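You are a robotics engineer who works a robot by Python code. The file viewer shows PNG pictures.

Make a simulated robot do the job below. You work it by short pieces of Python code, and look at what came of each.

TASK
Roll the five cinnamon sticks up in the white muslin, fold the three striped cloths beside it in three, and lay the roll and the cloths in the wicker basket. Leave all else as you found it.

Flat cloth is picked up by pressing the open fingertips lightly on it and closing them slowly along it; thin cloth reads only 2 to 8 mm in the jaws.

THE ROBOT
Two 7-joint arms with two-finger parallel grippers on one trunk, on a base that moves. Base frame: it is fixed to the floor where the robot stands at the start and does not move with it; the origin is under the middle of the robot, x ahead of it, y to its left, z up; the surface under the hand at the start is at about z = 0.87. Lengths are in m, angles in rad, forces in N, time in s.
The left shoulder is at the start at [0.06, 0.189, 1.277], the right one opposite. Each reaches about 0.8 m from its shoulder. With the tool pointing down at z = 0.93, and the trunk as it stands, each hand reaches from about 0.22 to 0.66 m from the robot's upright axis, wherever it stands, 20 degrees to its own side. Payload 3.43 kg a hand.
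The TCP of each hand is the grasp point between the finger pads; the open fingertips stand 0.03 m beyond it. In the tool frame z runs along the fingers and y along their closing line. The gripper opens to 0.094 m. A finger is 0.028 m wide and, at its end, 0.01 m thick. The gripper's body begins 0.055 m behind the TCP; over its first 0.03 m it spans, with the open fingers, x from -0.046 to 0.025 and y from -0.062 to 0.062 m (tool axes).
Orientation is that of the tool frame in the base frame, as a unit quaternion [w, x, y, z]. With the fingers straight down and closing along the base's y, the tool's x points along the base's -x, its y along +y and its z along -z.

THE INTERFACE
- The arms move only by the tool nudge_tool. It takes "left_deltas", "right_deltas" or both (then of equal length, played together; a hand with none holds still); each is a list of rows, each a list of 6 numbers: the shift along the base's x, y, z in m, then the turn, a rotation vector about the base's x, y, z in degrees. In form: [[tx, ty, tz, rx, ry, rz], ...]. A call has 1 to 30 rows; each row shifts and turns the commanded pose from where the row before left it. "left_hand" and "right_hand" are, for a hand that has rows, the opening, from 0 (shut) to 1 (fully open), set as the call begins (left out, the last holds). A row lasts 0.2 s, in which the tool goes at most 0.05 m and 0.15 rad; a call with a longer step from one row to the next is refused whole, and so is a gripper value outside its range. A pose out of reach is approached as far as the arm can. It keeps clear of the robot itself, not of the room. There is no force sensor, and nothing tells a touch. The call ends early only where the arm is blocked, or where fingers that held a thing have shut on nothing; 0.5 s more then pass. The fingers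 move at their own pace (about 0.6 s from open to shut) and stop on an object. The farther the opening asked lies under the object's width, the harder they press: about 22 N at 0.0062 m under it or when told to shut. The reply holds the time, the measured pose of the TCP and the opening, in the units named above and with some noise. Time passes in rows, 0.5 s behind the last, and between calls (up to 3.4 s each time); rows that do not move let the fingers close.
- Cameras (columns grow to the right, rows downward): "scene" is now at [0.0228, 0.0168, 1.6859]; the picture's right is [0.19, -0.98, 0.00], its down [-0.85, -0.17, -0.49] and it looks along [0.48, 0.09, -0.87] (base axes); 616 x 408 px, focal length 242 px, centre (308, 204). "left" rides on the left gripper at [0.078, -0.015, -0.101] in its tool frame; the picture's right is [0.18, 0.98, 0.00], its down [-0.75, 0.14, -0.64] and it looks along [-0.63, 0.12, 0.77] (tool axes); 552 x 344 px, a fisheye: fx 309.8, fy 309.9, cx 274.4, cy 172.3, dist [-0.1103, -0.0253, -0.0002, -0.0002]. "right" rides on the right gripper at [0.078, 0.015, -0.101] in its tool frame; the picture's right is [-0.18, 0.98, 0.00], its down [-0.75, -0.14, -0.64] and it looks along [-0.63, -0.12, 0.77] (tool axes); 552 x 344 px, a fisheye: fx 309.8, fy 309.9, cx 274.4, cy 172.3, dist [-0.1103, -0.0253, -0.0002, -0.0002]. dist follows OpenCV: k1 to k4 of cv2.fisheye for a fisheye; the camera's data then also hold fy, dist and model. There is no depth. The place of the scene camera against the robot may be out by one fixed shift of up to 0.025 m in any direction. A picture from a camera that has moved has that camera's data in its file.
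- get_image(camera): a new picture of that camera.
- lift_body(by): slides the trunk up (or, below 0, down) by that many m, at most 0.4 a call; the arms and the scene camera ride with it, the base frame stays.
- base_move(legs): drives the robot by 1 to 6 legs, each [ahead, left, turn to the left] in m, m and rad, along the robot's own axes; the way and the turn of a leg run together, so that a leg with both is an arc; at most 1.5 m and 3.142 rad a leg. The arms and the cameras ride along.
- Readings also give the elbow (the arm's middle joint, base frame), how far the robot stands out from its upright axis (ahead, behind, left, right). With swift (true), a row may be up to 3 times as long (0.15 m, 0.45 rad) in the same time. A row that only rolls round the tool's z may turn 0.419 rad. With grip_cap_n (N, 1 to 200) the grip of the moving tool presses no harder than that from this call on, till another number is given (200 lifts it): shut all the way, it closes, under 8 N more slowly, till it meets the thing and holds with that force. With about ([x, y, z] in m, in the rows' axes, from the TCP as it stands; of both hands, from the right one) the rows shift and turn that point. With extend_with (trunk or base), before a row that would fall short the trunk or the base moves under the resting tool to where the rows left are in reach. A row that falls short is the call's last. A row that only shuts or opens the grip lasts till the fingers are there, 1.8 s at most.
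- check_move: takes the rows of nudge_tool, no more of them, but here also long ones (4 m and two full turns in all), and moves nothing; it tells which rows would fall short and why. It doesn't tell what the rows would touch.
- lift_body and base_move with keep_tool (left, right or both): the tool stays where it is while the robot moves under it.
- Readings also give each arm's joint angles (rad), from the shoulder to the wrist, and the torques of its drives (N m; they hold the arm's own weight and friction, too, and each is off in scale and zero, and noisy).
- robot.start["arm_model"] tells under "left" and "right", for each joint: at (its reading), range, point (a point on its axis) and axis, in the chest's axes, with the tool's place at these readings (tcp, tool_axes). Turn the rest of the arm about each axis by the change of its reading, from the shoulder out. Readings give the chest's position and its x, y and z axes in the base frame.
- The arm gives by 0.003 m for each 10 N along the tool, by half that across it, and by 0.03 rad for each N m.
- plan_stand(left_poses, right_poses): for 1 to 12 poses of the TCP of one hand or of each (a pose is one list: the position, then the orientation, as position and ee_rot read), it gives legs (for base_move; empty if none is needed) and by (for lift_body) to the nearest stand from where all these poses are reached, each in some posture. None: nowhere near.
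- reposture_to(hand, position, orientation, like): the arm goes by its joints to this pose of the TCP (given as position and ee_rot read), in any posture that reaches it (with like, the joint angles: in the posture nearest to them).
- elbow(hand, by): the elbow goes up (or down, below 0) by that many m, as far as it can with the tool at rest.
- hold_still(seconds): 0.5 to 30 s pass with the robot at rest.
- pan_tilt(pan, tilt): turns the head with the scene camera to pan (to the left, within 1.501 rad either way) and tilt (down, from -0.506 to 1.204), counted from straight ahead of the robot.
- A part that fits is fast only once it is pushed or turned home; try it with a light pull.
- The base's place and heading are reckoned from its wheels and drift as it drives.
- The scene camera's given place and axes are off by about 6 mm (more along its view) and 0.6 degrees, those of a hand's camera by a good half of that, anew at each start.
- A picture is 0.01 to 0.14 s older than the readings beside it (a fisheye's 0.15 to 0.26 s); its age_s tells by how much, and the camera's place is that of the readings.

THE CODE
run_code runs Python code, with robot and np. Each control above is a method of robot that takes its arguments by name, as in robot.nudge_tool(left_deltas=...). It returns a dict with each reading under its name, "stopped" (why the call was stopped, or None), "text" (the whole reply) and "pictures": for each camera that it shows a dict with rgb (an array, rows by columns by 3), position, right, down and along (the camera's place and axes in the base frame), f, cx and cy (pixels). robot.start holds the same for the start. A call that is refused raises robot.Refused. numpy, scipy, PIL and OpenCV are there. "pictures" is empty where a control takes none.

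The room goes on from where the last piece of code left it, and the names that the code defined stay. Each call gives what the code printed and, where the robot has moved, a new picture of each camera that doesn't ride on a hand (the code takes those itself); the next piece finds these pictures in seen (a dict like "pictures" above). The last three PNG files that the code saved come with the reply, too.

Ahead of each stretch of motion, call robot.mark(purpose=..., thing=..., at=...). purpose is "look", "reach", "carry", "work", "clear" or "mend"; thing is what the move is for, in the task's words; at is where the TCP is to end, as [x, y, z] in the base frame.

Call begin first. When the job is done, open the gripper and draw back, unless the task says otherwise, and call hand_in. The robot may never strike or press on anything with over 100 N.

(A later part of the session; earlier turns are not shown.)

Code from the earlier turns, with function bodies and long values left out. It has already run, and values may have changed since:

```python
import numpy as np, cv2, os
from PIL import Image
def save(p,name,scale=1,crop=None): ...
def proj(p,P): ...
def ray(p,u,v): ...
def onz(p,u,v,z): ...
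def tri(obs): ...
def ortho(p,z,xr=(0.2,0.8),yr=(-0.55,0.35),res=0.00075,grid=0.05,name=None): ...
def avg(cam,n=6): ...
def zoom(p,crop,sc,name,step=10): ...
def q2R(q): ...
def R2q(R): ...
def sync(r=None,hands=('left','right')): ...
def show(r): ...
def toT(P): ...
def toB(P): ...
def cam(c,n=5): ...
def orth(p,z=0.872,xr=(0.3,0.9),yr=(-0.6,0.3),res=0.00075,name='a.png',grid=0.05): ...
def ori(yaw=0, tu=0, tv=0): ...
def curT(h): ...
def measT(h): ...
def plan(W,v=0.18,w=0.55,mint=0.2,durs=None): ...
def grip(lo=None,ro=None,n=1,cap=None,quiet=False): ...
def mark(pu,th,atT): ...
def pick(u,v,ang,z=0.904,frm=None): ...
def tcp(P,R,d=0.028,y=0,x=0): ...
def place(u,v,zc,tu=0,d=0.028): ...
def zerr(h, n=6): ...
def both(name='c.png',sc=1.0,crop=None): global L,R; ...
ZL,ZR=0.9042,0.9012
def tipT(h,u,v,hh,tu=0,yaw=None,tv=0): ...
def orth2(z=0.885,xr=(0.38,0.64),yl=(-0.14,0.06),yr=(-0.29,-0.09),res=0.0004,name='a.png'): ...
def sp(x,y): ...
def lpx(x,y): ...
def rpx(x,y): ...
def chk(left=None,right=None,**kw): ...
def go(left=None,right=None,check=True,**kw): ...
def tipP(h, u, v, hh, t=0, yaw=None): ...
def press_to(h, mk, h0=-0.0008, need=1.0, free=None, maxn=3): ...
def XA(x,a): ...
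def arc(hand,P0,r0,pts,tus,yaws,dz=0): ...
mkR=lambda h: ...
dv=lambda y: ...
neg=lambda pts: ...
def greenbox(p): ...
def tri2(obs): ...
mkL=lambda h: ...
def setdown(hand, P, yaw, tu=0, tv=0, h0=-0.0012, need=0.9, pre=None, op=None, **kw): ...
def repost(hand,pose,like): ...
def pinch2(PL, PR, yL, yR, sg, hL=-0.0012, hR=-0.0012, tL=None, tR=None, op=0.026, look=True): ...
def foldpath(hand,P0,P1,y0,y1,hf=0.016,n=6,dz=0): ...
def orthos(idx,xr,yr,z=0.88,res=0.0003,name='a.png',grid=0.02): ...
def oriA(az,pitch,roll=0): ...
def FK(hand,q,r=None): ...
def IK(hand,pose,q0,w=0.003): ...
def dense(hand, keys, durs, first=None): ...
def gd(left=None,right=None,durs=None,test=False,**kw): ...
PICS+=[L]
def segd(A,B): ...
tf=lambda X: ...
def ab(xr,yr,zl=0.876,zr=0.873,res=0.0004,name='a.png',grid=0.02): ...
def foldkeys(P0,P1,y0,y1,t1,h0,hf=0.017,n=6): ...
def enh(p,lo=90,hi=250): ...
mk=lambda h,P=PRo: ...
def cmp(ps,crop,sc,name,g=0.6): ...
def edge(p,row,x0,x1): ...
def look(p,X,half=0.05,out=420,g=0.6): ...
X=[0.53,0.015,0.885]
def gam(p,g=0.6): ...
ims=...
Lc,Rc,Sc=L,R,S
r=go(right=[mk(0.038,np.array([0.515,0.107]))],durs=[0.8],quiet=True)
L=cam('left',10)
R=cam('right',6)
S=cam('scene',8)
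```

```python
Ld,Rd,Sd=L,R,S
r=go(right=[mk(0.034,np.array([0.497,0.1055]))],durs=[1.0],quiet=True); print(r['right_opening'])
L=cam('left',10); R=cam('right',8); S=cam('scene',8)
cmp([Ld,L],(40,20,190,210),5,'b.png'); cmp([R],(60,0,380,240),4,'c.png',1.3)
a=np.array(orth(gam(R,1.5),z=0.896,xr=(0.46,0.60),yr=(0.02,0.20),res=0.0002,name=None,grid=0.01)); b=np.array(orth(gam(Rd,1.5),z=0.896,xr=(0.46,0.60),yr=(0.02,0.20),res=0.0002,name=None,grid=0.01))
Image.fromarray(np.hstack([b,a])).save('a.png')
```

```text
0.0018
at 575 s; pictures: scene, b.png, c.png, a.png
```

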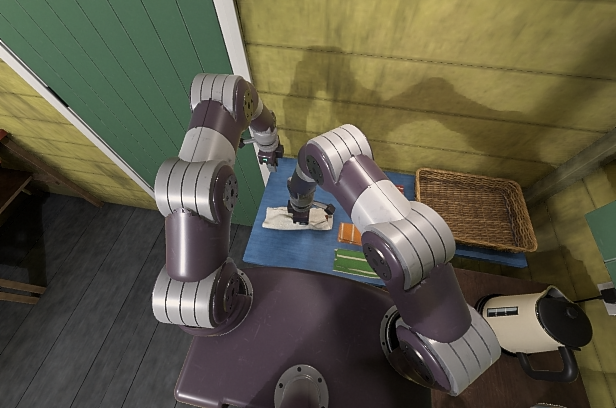

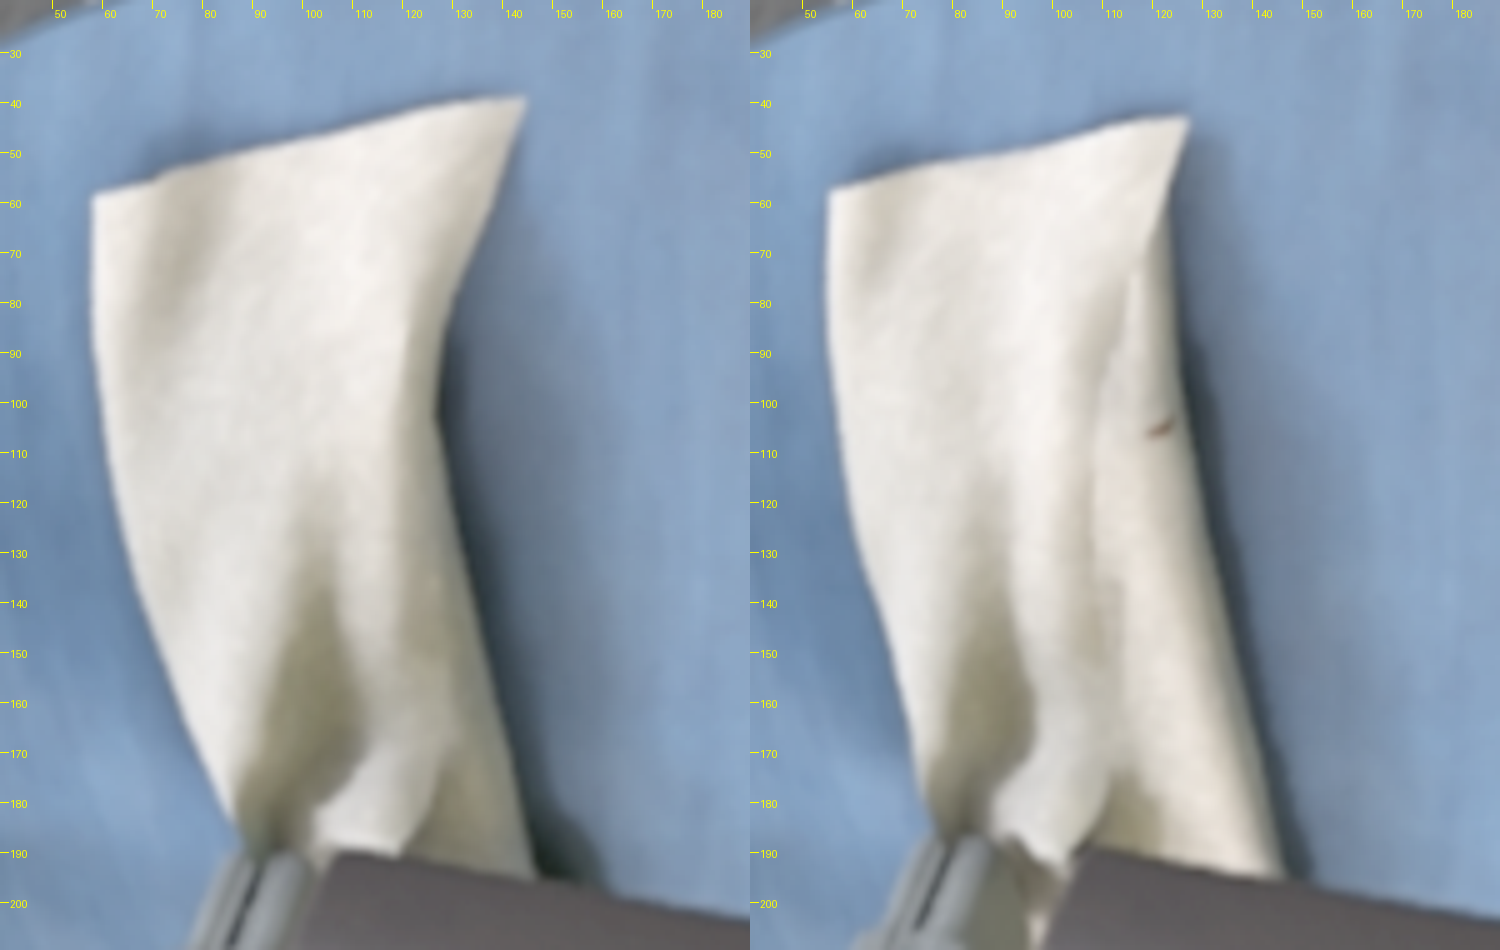

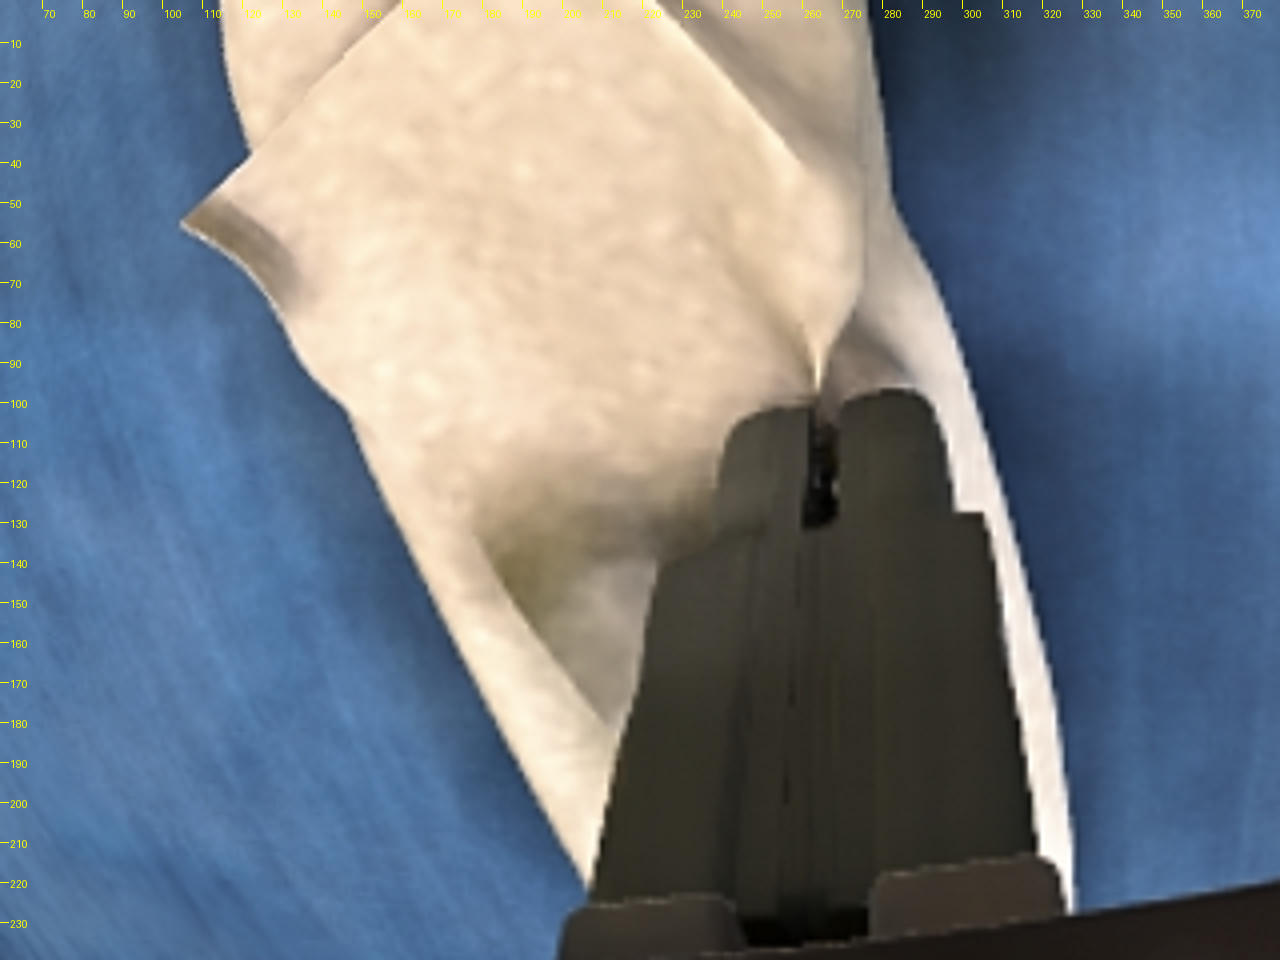

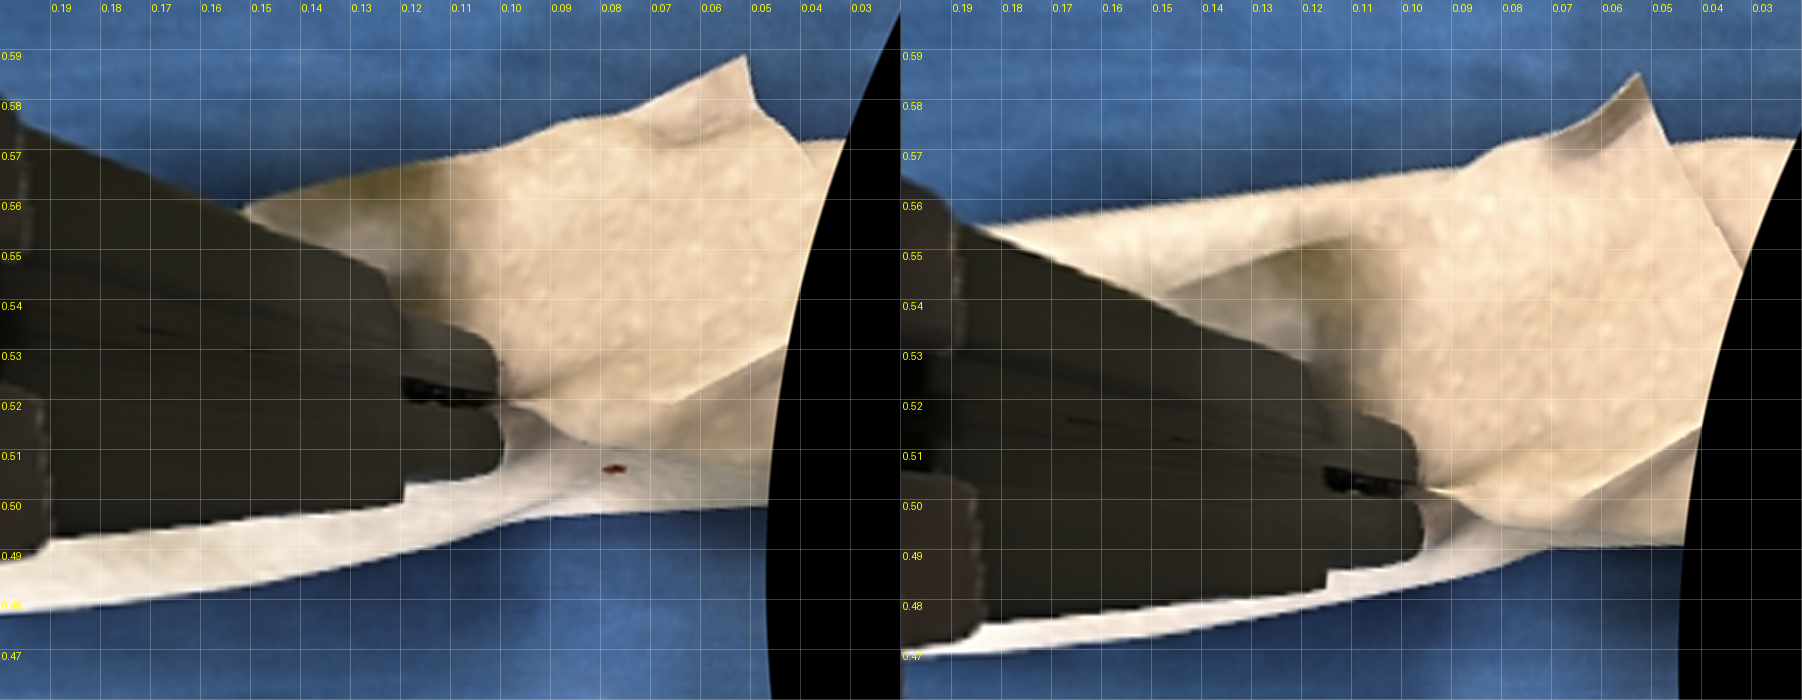

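```python
print('stick end',onz(L,122,105,0.890).round(3),'far wall',onz(L,145,190,0.879).round(3),onz(L,134,145,0.879).round(3))
mk2=lambda u,v,h,t=0,yaw=96: tipT('right',u,v,h,tu=t,yaw=yaw)
go(right=[mk2(0.484,0.104,0.029,0,95)],durs=[0.6],quiet=True)
go(right=[mk2(0.478,0.1035,0.029,0,95),mk2(0.478,0.1035,0.036,0,95)],ro=0.014,cap=20,durs=[0.4,0.4],quiet=True)
go(right=[mk2(0.486,0.107,0.056,2),mk2(0.512,0.116,0.056,6)],durs=[0.4,0.6],quiet=True)
L=cam('left',10); R=cam('right',8); S=cam('scene',8)
cmp([L],(30,20,190,230),5,'b.png'); cmp([R],(100,0,420,240),4,'c.png',1.5)
a=np.array(orth(gam(R,1.8),z=0.896,xr=(0.44,0.60),yr=(0.02,0.26),res=0.0003,name=None,grid=0.01)); b=np.array(orth(gam(L,1.5),z=0.899,xr=(0.44,0.60),yr=(0.06,0.28),res=0.0003,name=None,grid=0.01))
Image.fromarray(np.hstack([b,a])).save('a.png')
```

```text
stick end [0.547 0.207 0.89 ] far wall [0.559 0.1   0.879] [0.552 0.158 0.879]
at 579 s; pictures: scene, b.png, c.png, a.png
```

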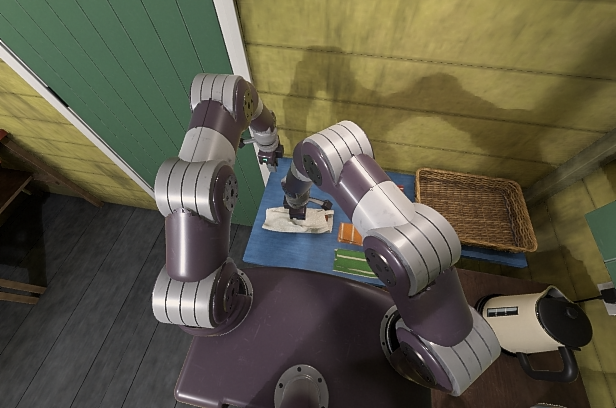

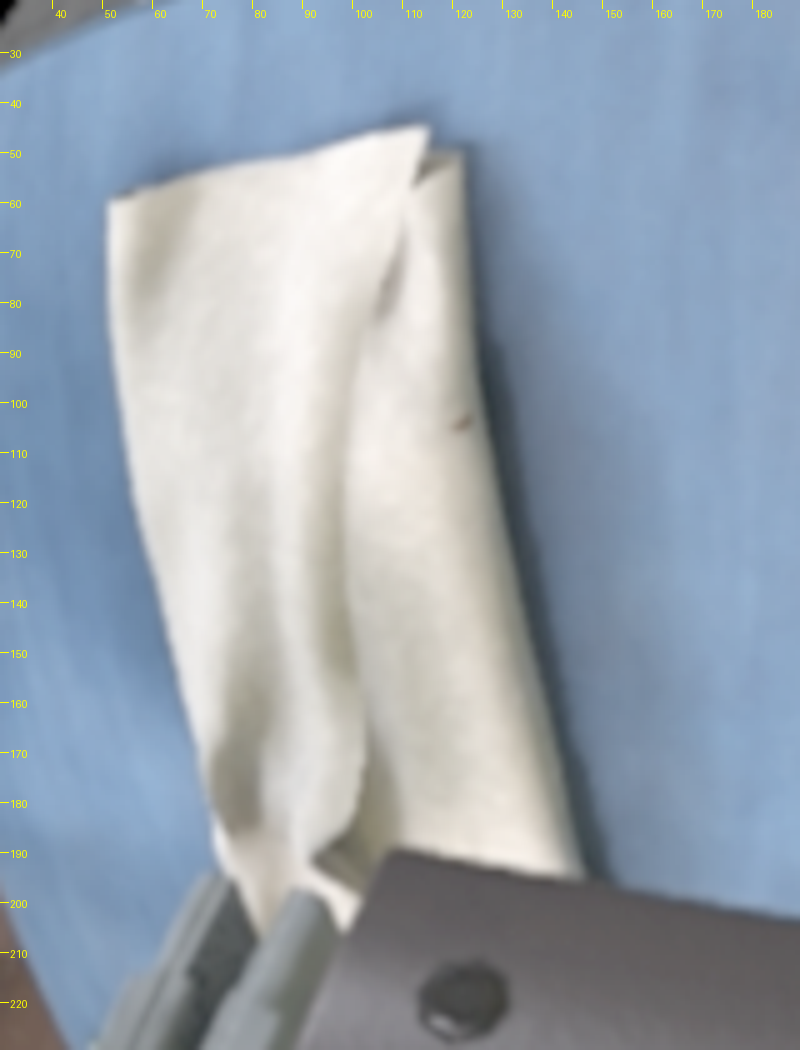

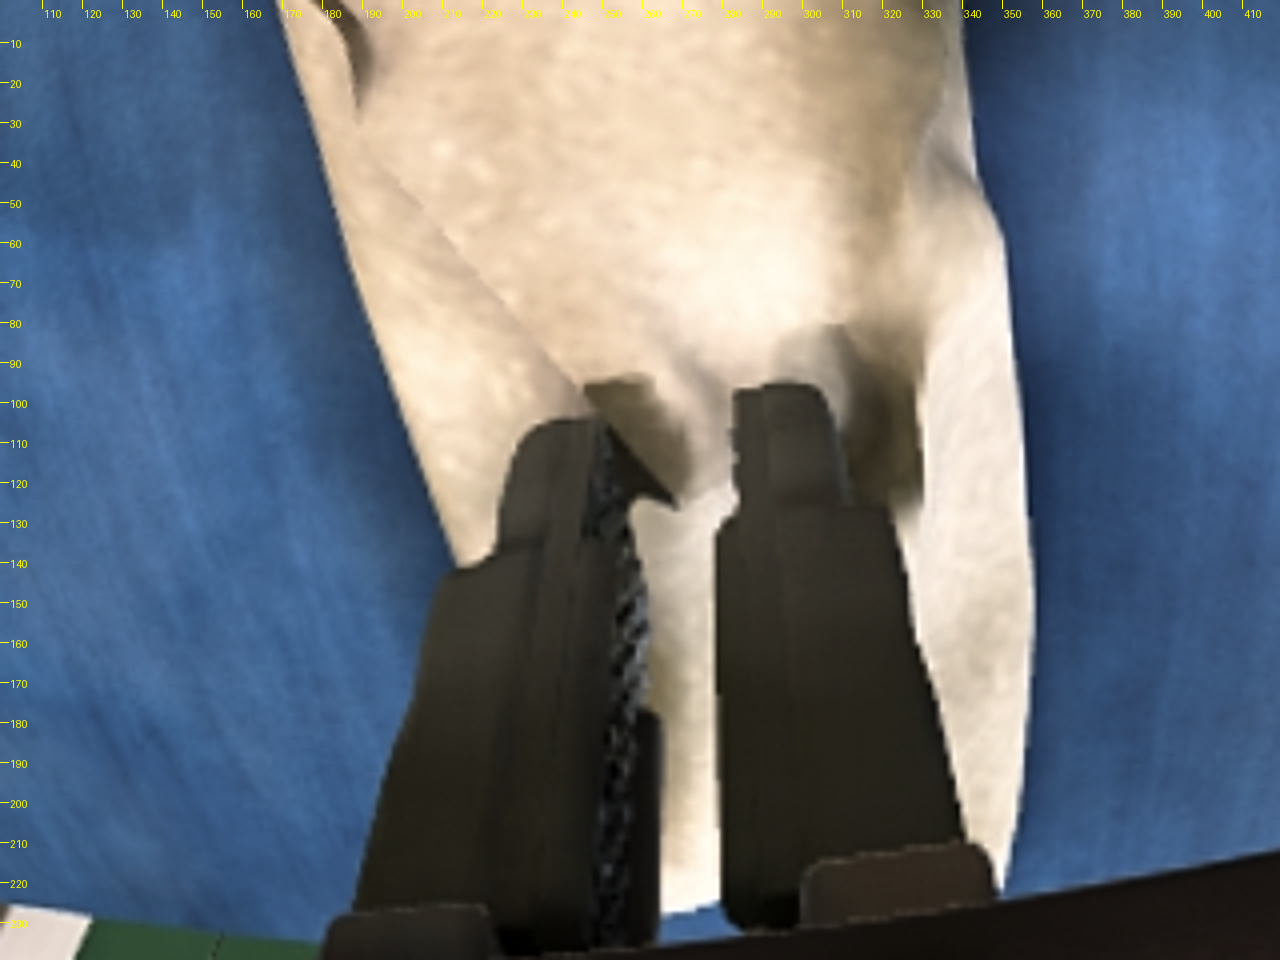

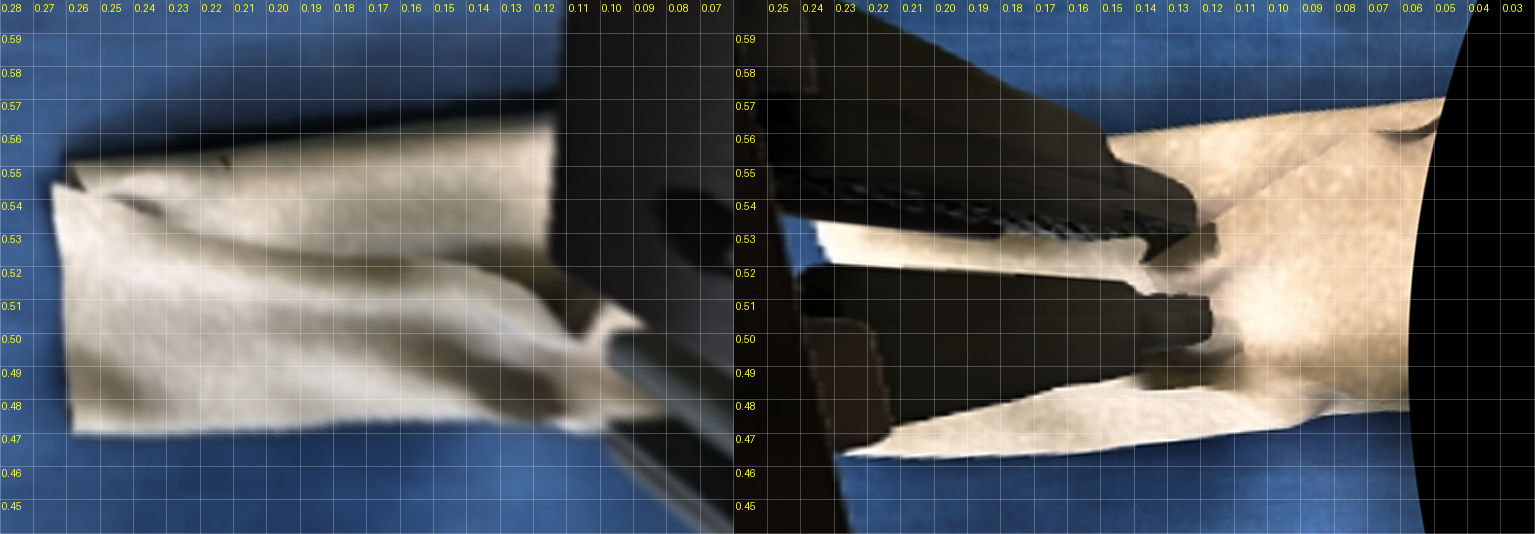

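```python
mark('reach','roll',[0.530,0.113,ZR+0.023])
Y=96.5
go(right=[mk2(0.511,0.113,0.052,3,Y),mk2(0.510,0.111,0.0285,0,Y)],ro=0.068,cap=20,durs=[0.4,0.6],quiet=True)
R=cam('right',5); Re=R
r=go(right=[mk2(0.520,0.112,0.0285,0,Y)],ro=0.048,cap=6,durs=[0.4],quiet=True); print(r['right_opening'])
r=go(right=[mk2(0.5295,0.113,0.028,0,Y)],ro=0.029,cap=6,durs=[0.4],quiet=True); print(r['right_opening'])
f=zerr('right',10)[2]; print(f)
L=cam('left',10); R=cam('right',8)
cmp([L],(30,20,190,230),5,'b.png'); cmp([Re,R],(140,0,400,220),3,'c.png',1.5)
orth(gam(R,1.8),z=0.896,xr=(0.46,0.59),yr=(0.03,0.20),res=0.00016,name='a.png',grid=0.01)
```

```text
0.0554
0.032
0.8
at 583 s; pictures: scene, b.png, c.png, a.png
```

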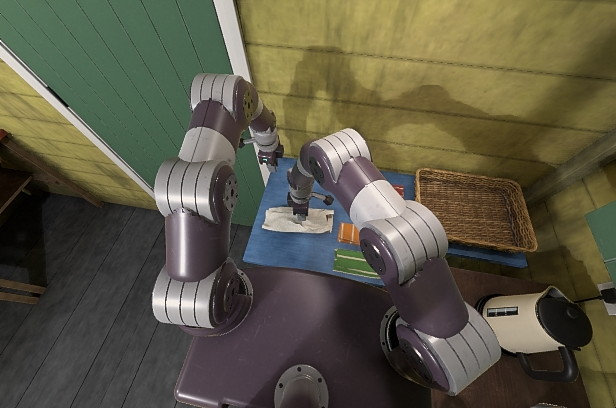

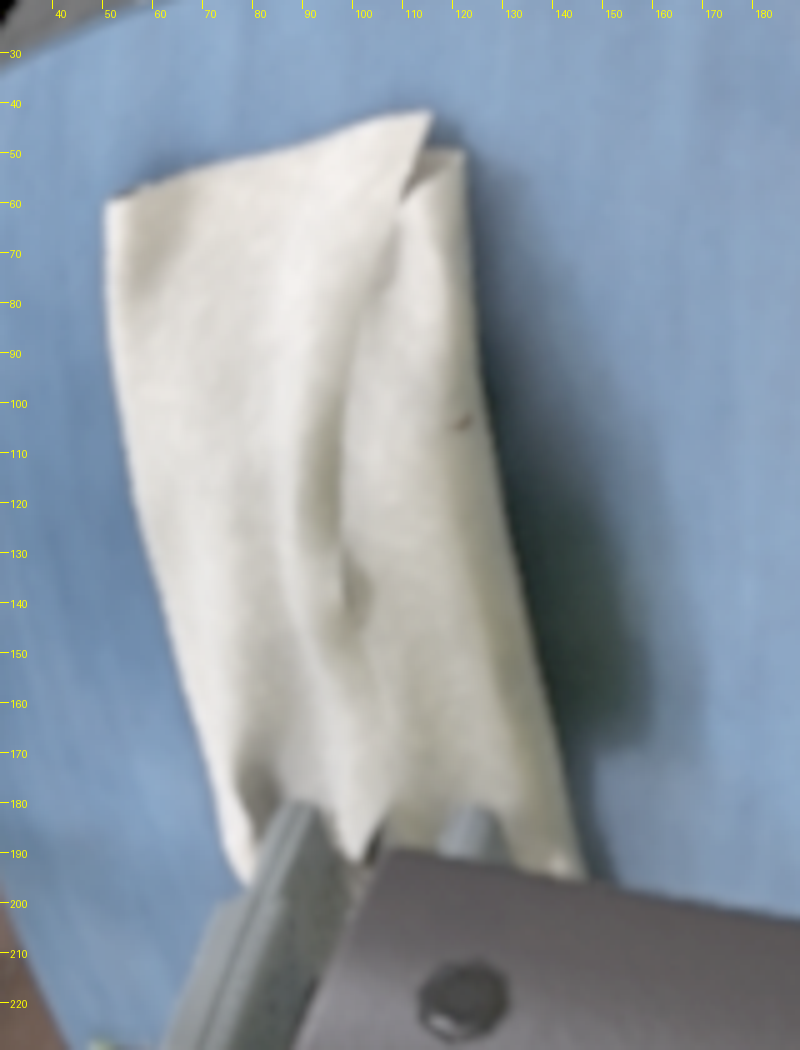

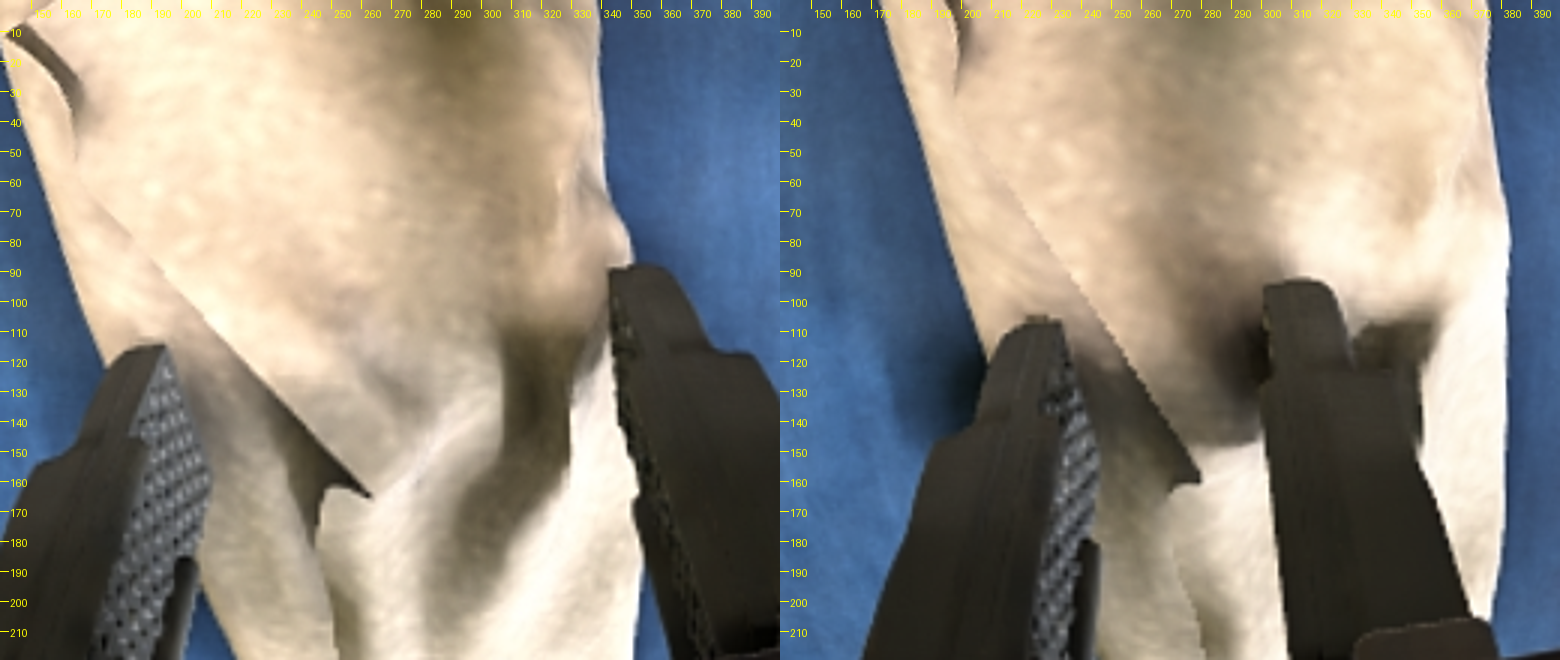

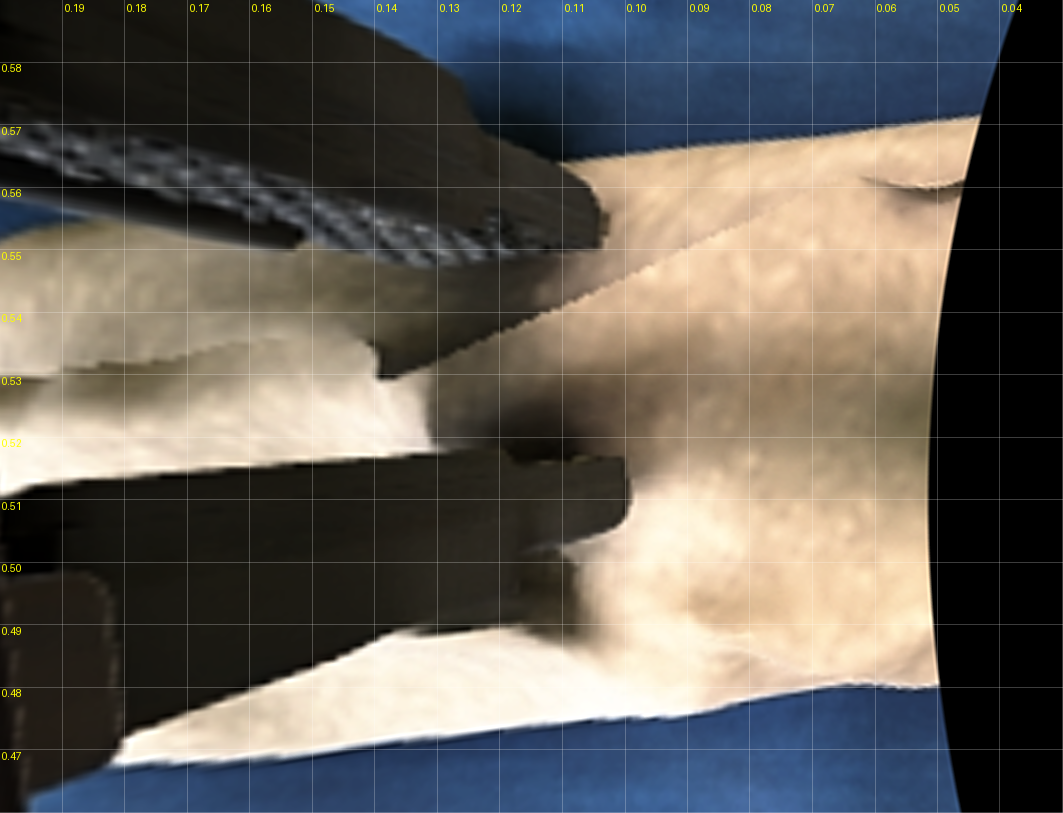

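```python
go(right=[mk2(0.527,0.113,0.0275,0,Y),mk2(0.527,0.113,0.0236,0,Y)],ro=0.034,cap=20,durs=[0.3,0.3],quiet=True)
e=zerr('right',10)[2]; print('zerr',e)
Re=cam('right',5)
h1=0.0236 if e>0.55 else 0.0226
r=go(right=[mk2(0.5385,0.1143,h1,0,Y)],ro=0.011,cap=9,durs=[1.0],quiet=True); print(r['right_opening'],zerr('right',10))
L=cam('left',10); R=cam('right',8)
cmp([L],(30,20,190,230),5,'b.png'); cmp([Re,R],(140,0,400,220),3,'c.png',1.5)
orth(gam(R,1.8),z=0.896,xr=(0.46,0.59),yr=(0.03,0.20),res=0.00016,name='a.png',grid=0.01)
```

```text
zerr 1.8
0.0077 [1.8 1.7 1.7]
at 586 s; pictures: scene, b.png, c.png, a.png
```

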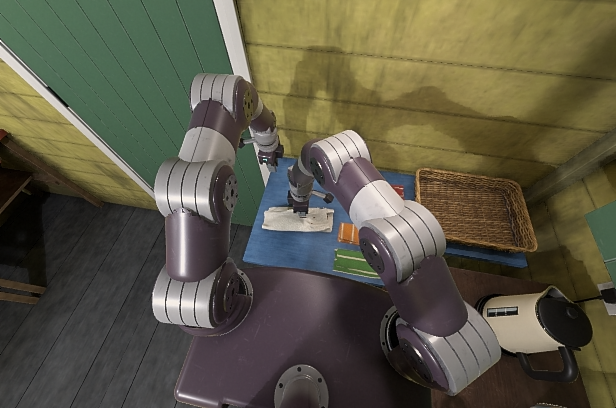

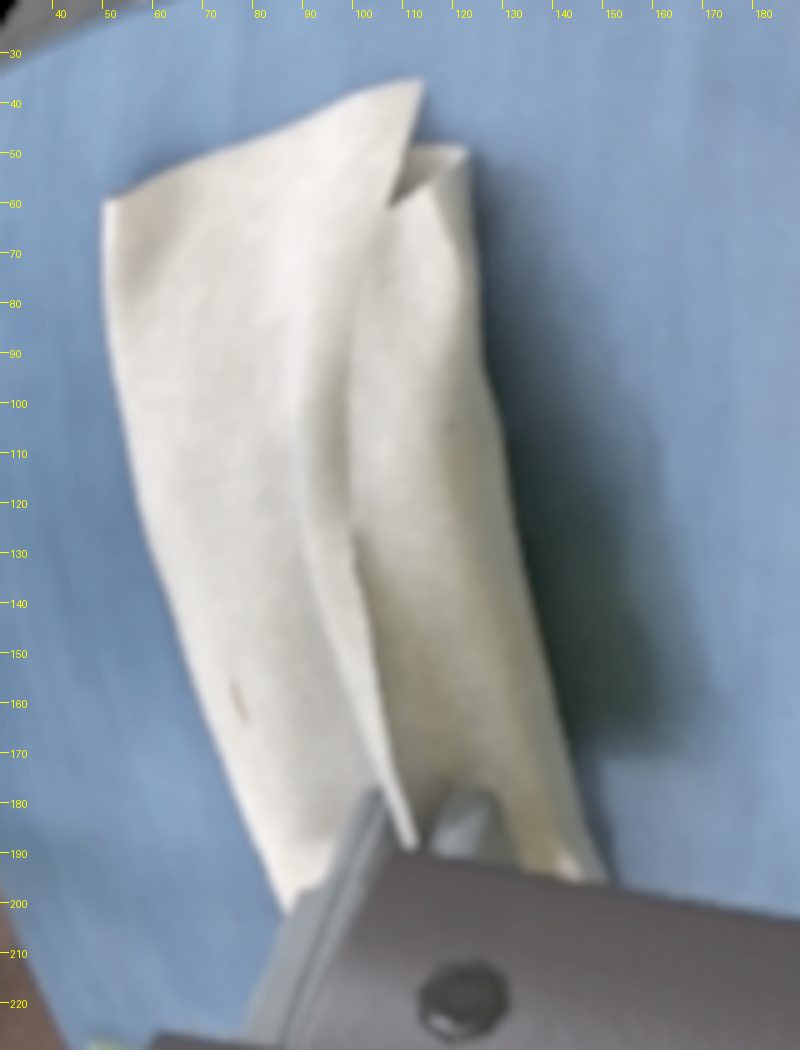

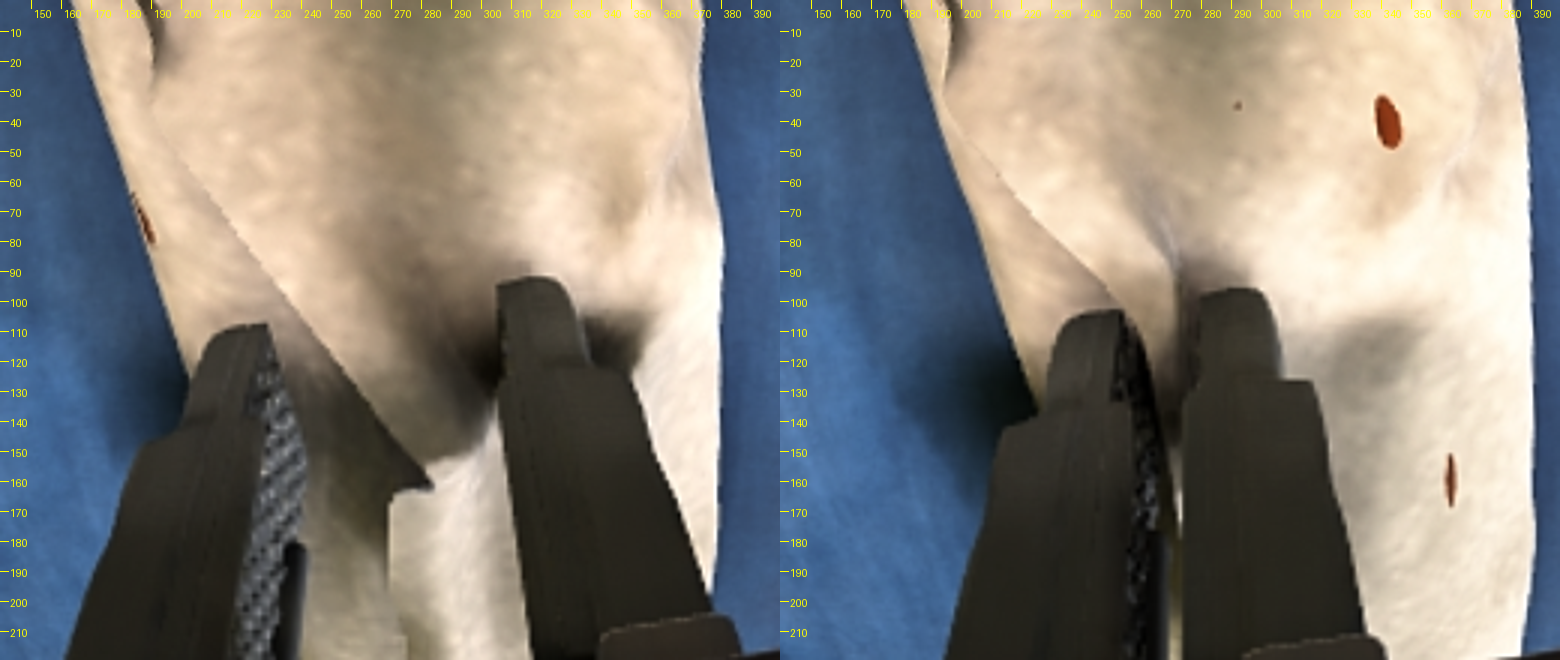

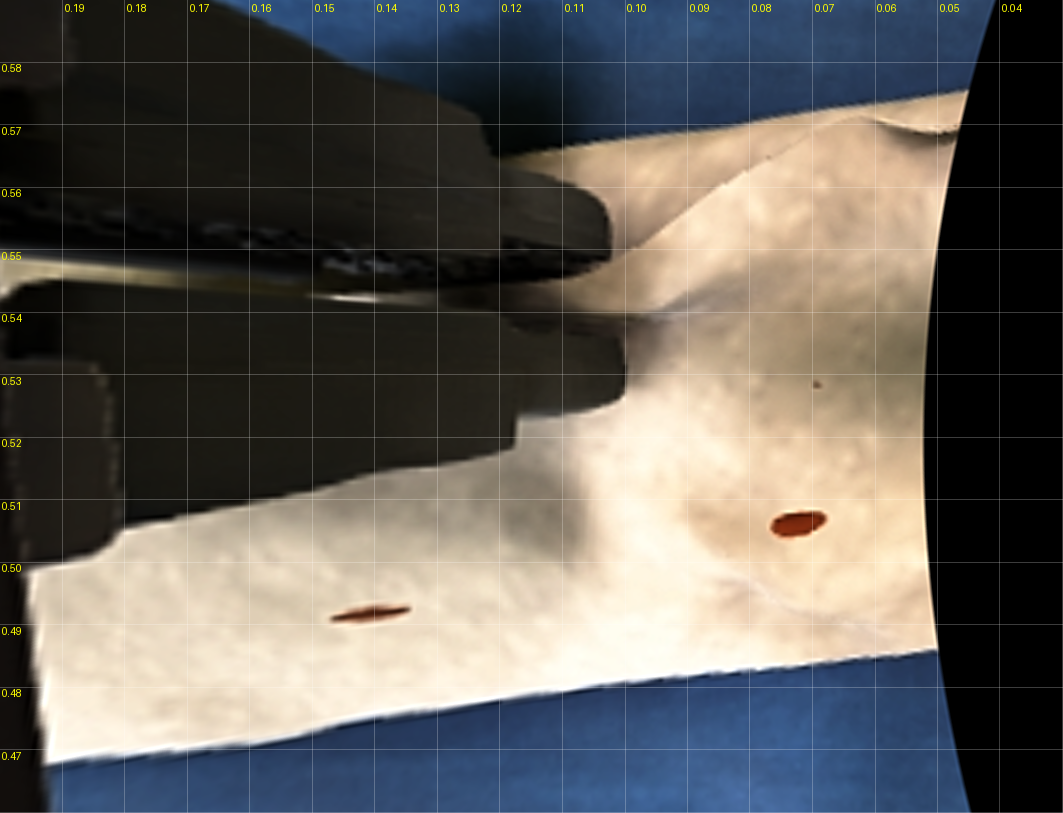

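```python
r=go(right=[mk2(0.5395,0.1144,h1,0,Y)],ro=0,cap=12,durs=[0.6],quiet=True); print('shut',r['right_opening'])
La=cam('left',10); Ra=cam('right',6)
r=go(right=[mk2(0.537,0.114,0.029,0,Y),mk2(0.527,0.113,0.035,0,Y)],ro=0,cap=20,durs=[0.4,0.6],quiet=True); print(r['right_opening'])
L=cam('left',10); R=cam('right',8); S=cam('scene',8)
cmp([La,L],(40,20,190,210),5,'b.png'); cmp([Ra,R],(140,0,400,220),3,'c.png',1.5)
a=np.array(orth(gam(Ra,1.8),z=0.896,xr=(0.46,0.59),yr=(0.03,0.20),res=0.0002,name=None,grid=0.01)); b=np.array(orth(gam(R,1.8),z=0.896,xr=(0.46,0.59),yr=(0.03,0.20),res=0.0002,name=None,grid=0.01))
Image.fromarray(np.hstack([a,b])).save('a.png')
```

```text
shut 0.0022
0.002
at 589 s; pictures: scene, b.png, c.png, a.png
```

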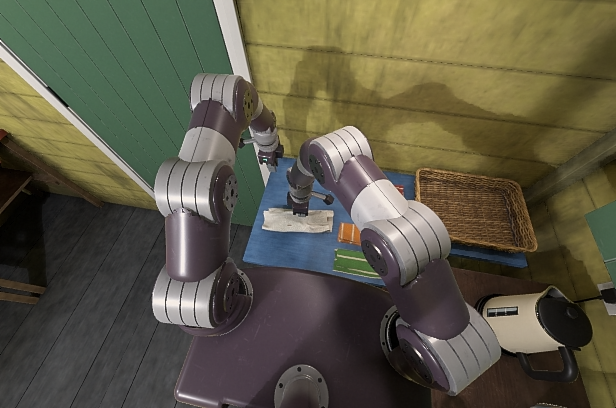

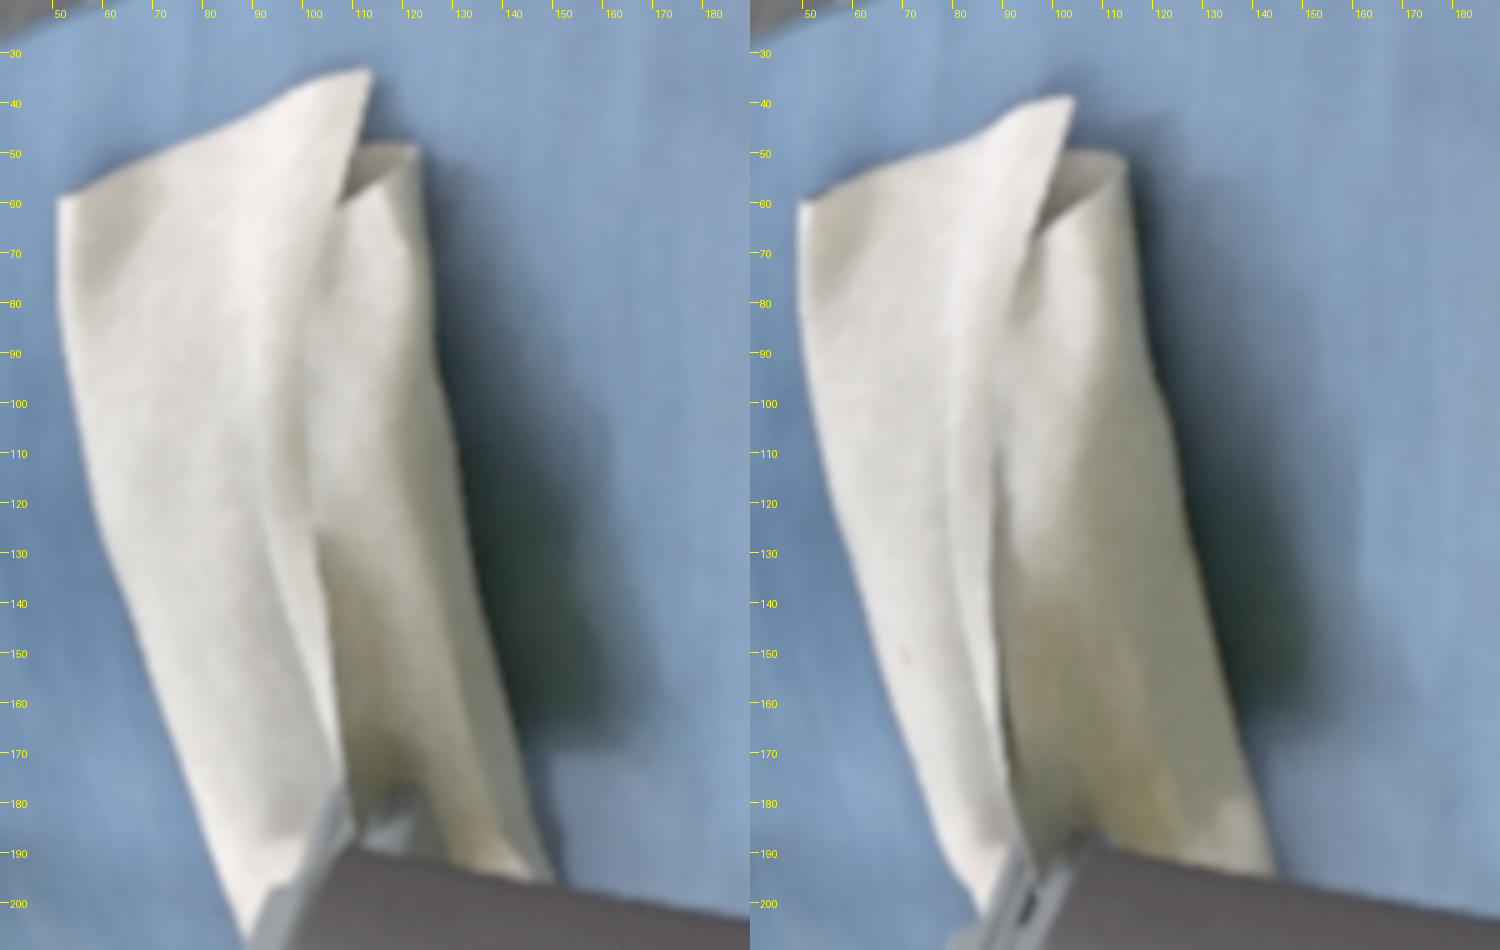

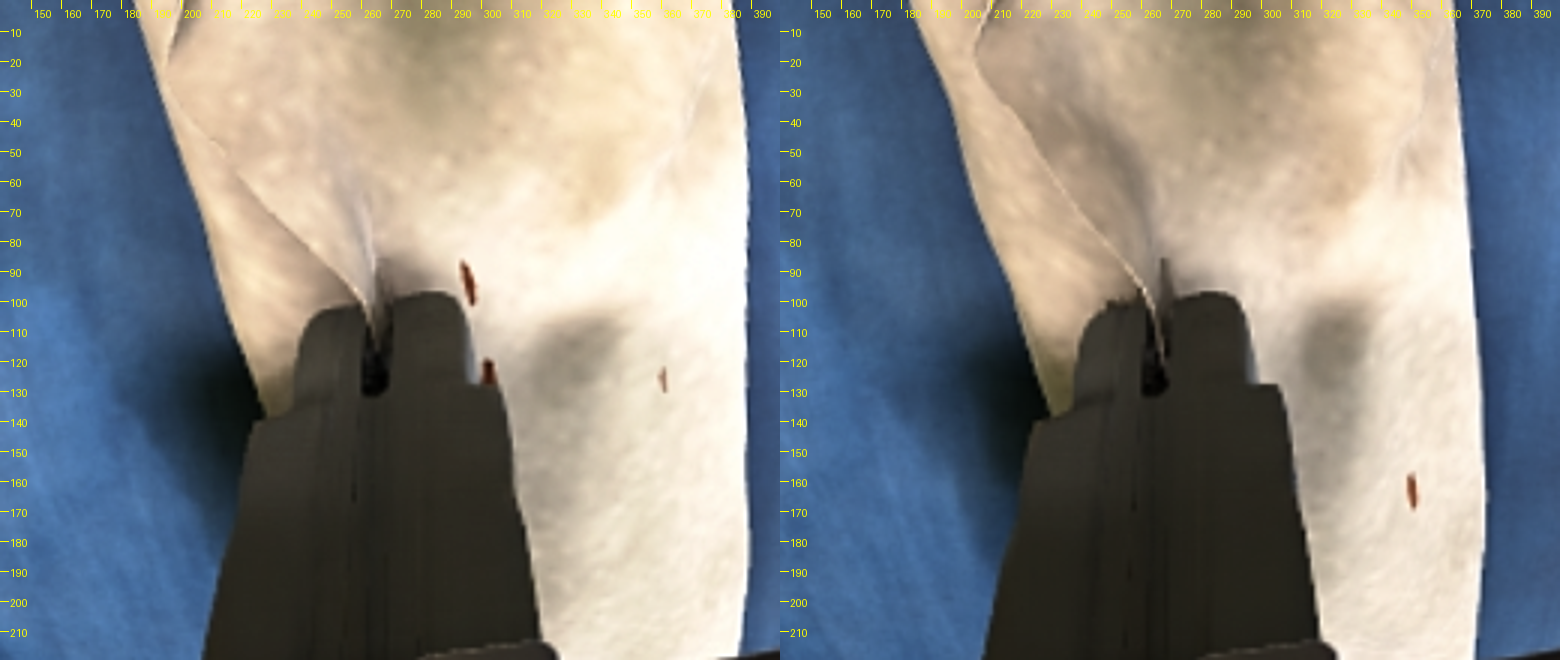

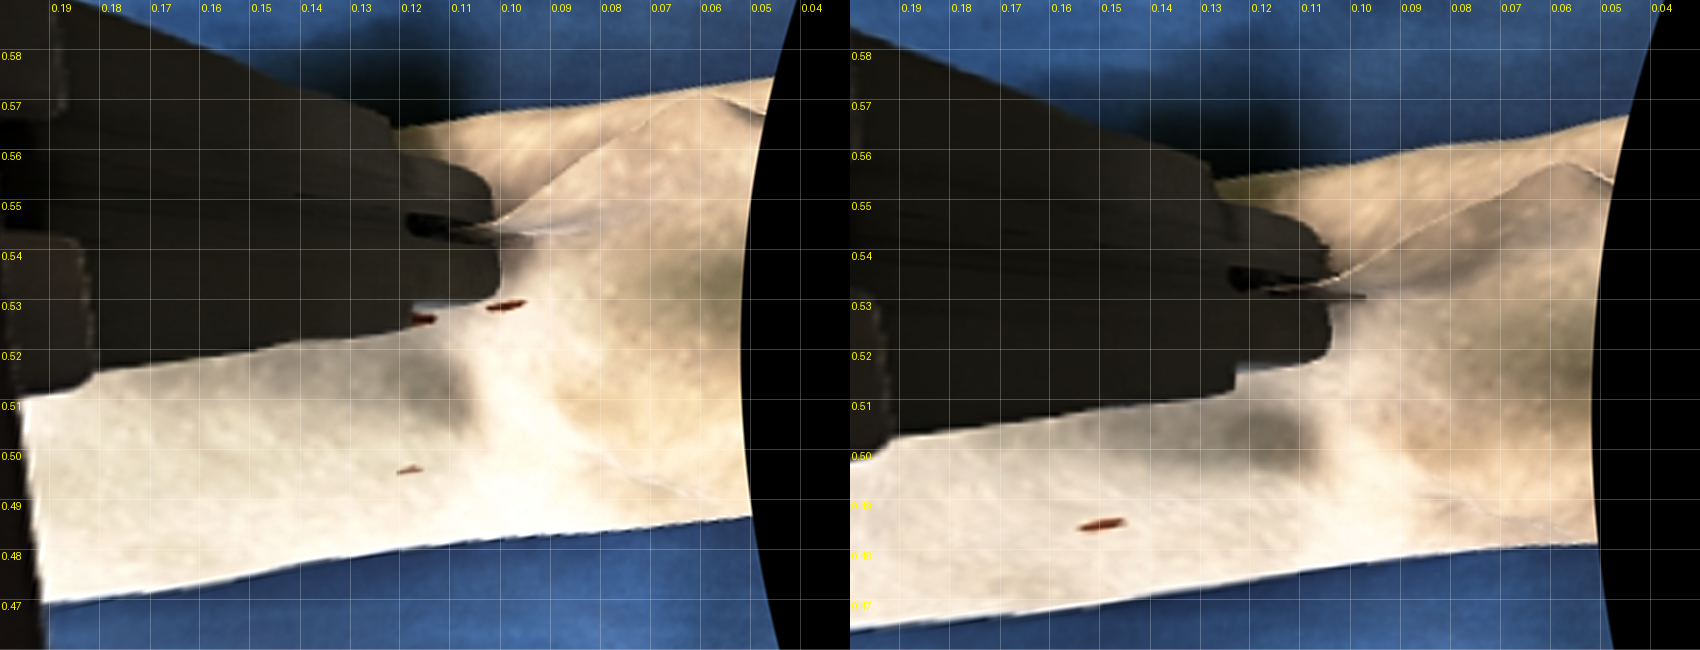

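```python
mark('carry','roll',[0.675,-0.47,ZR+0.04])
r=go(right=[mk2(0.519,0.112,0.046,0,Y),mk2(0.515,0.112,0.060,0,Y)],durs=[0.7,0.9],quiet=True); print(r['right_opening'])
La=L; L=cam('left',8); R=cam('right',6); S=cam('scene',8)
cmp([La,L],(30,20,190,220),4,'b.png'); cmp([R],(140,0,420,240),4,'c.png',1.5)
zoom(S,(255,185,345,245),12,'a.png')
```

```text
0.002
at 591 s; pictures: scene, b.png, c.png, a.png
```

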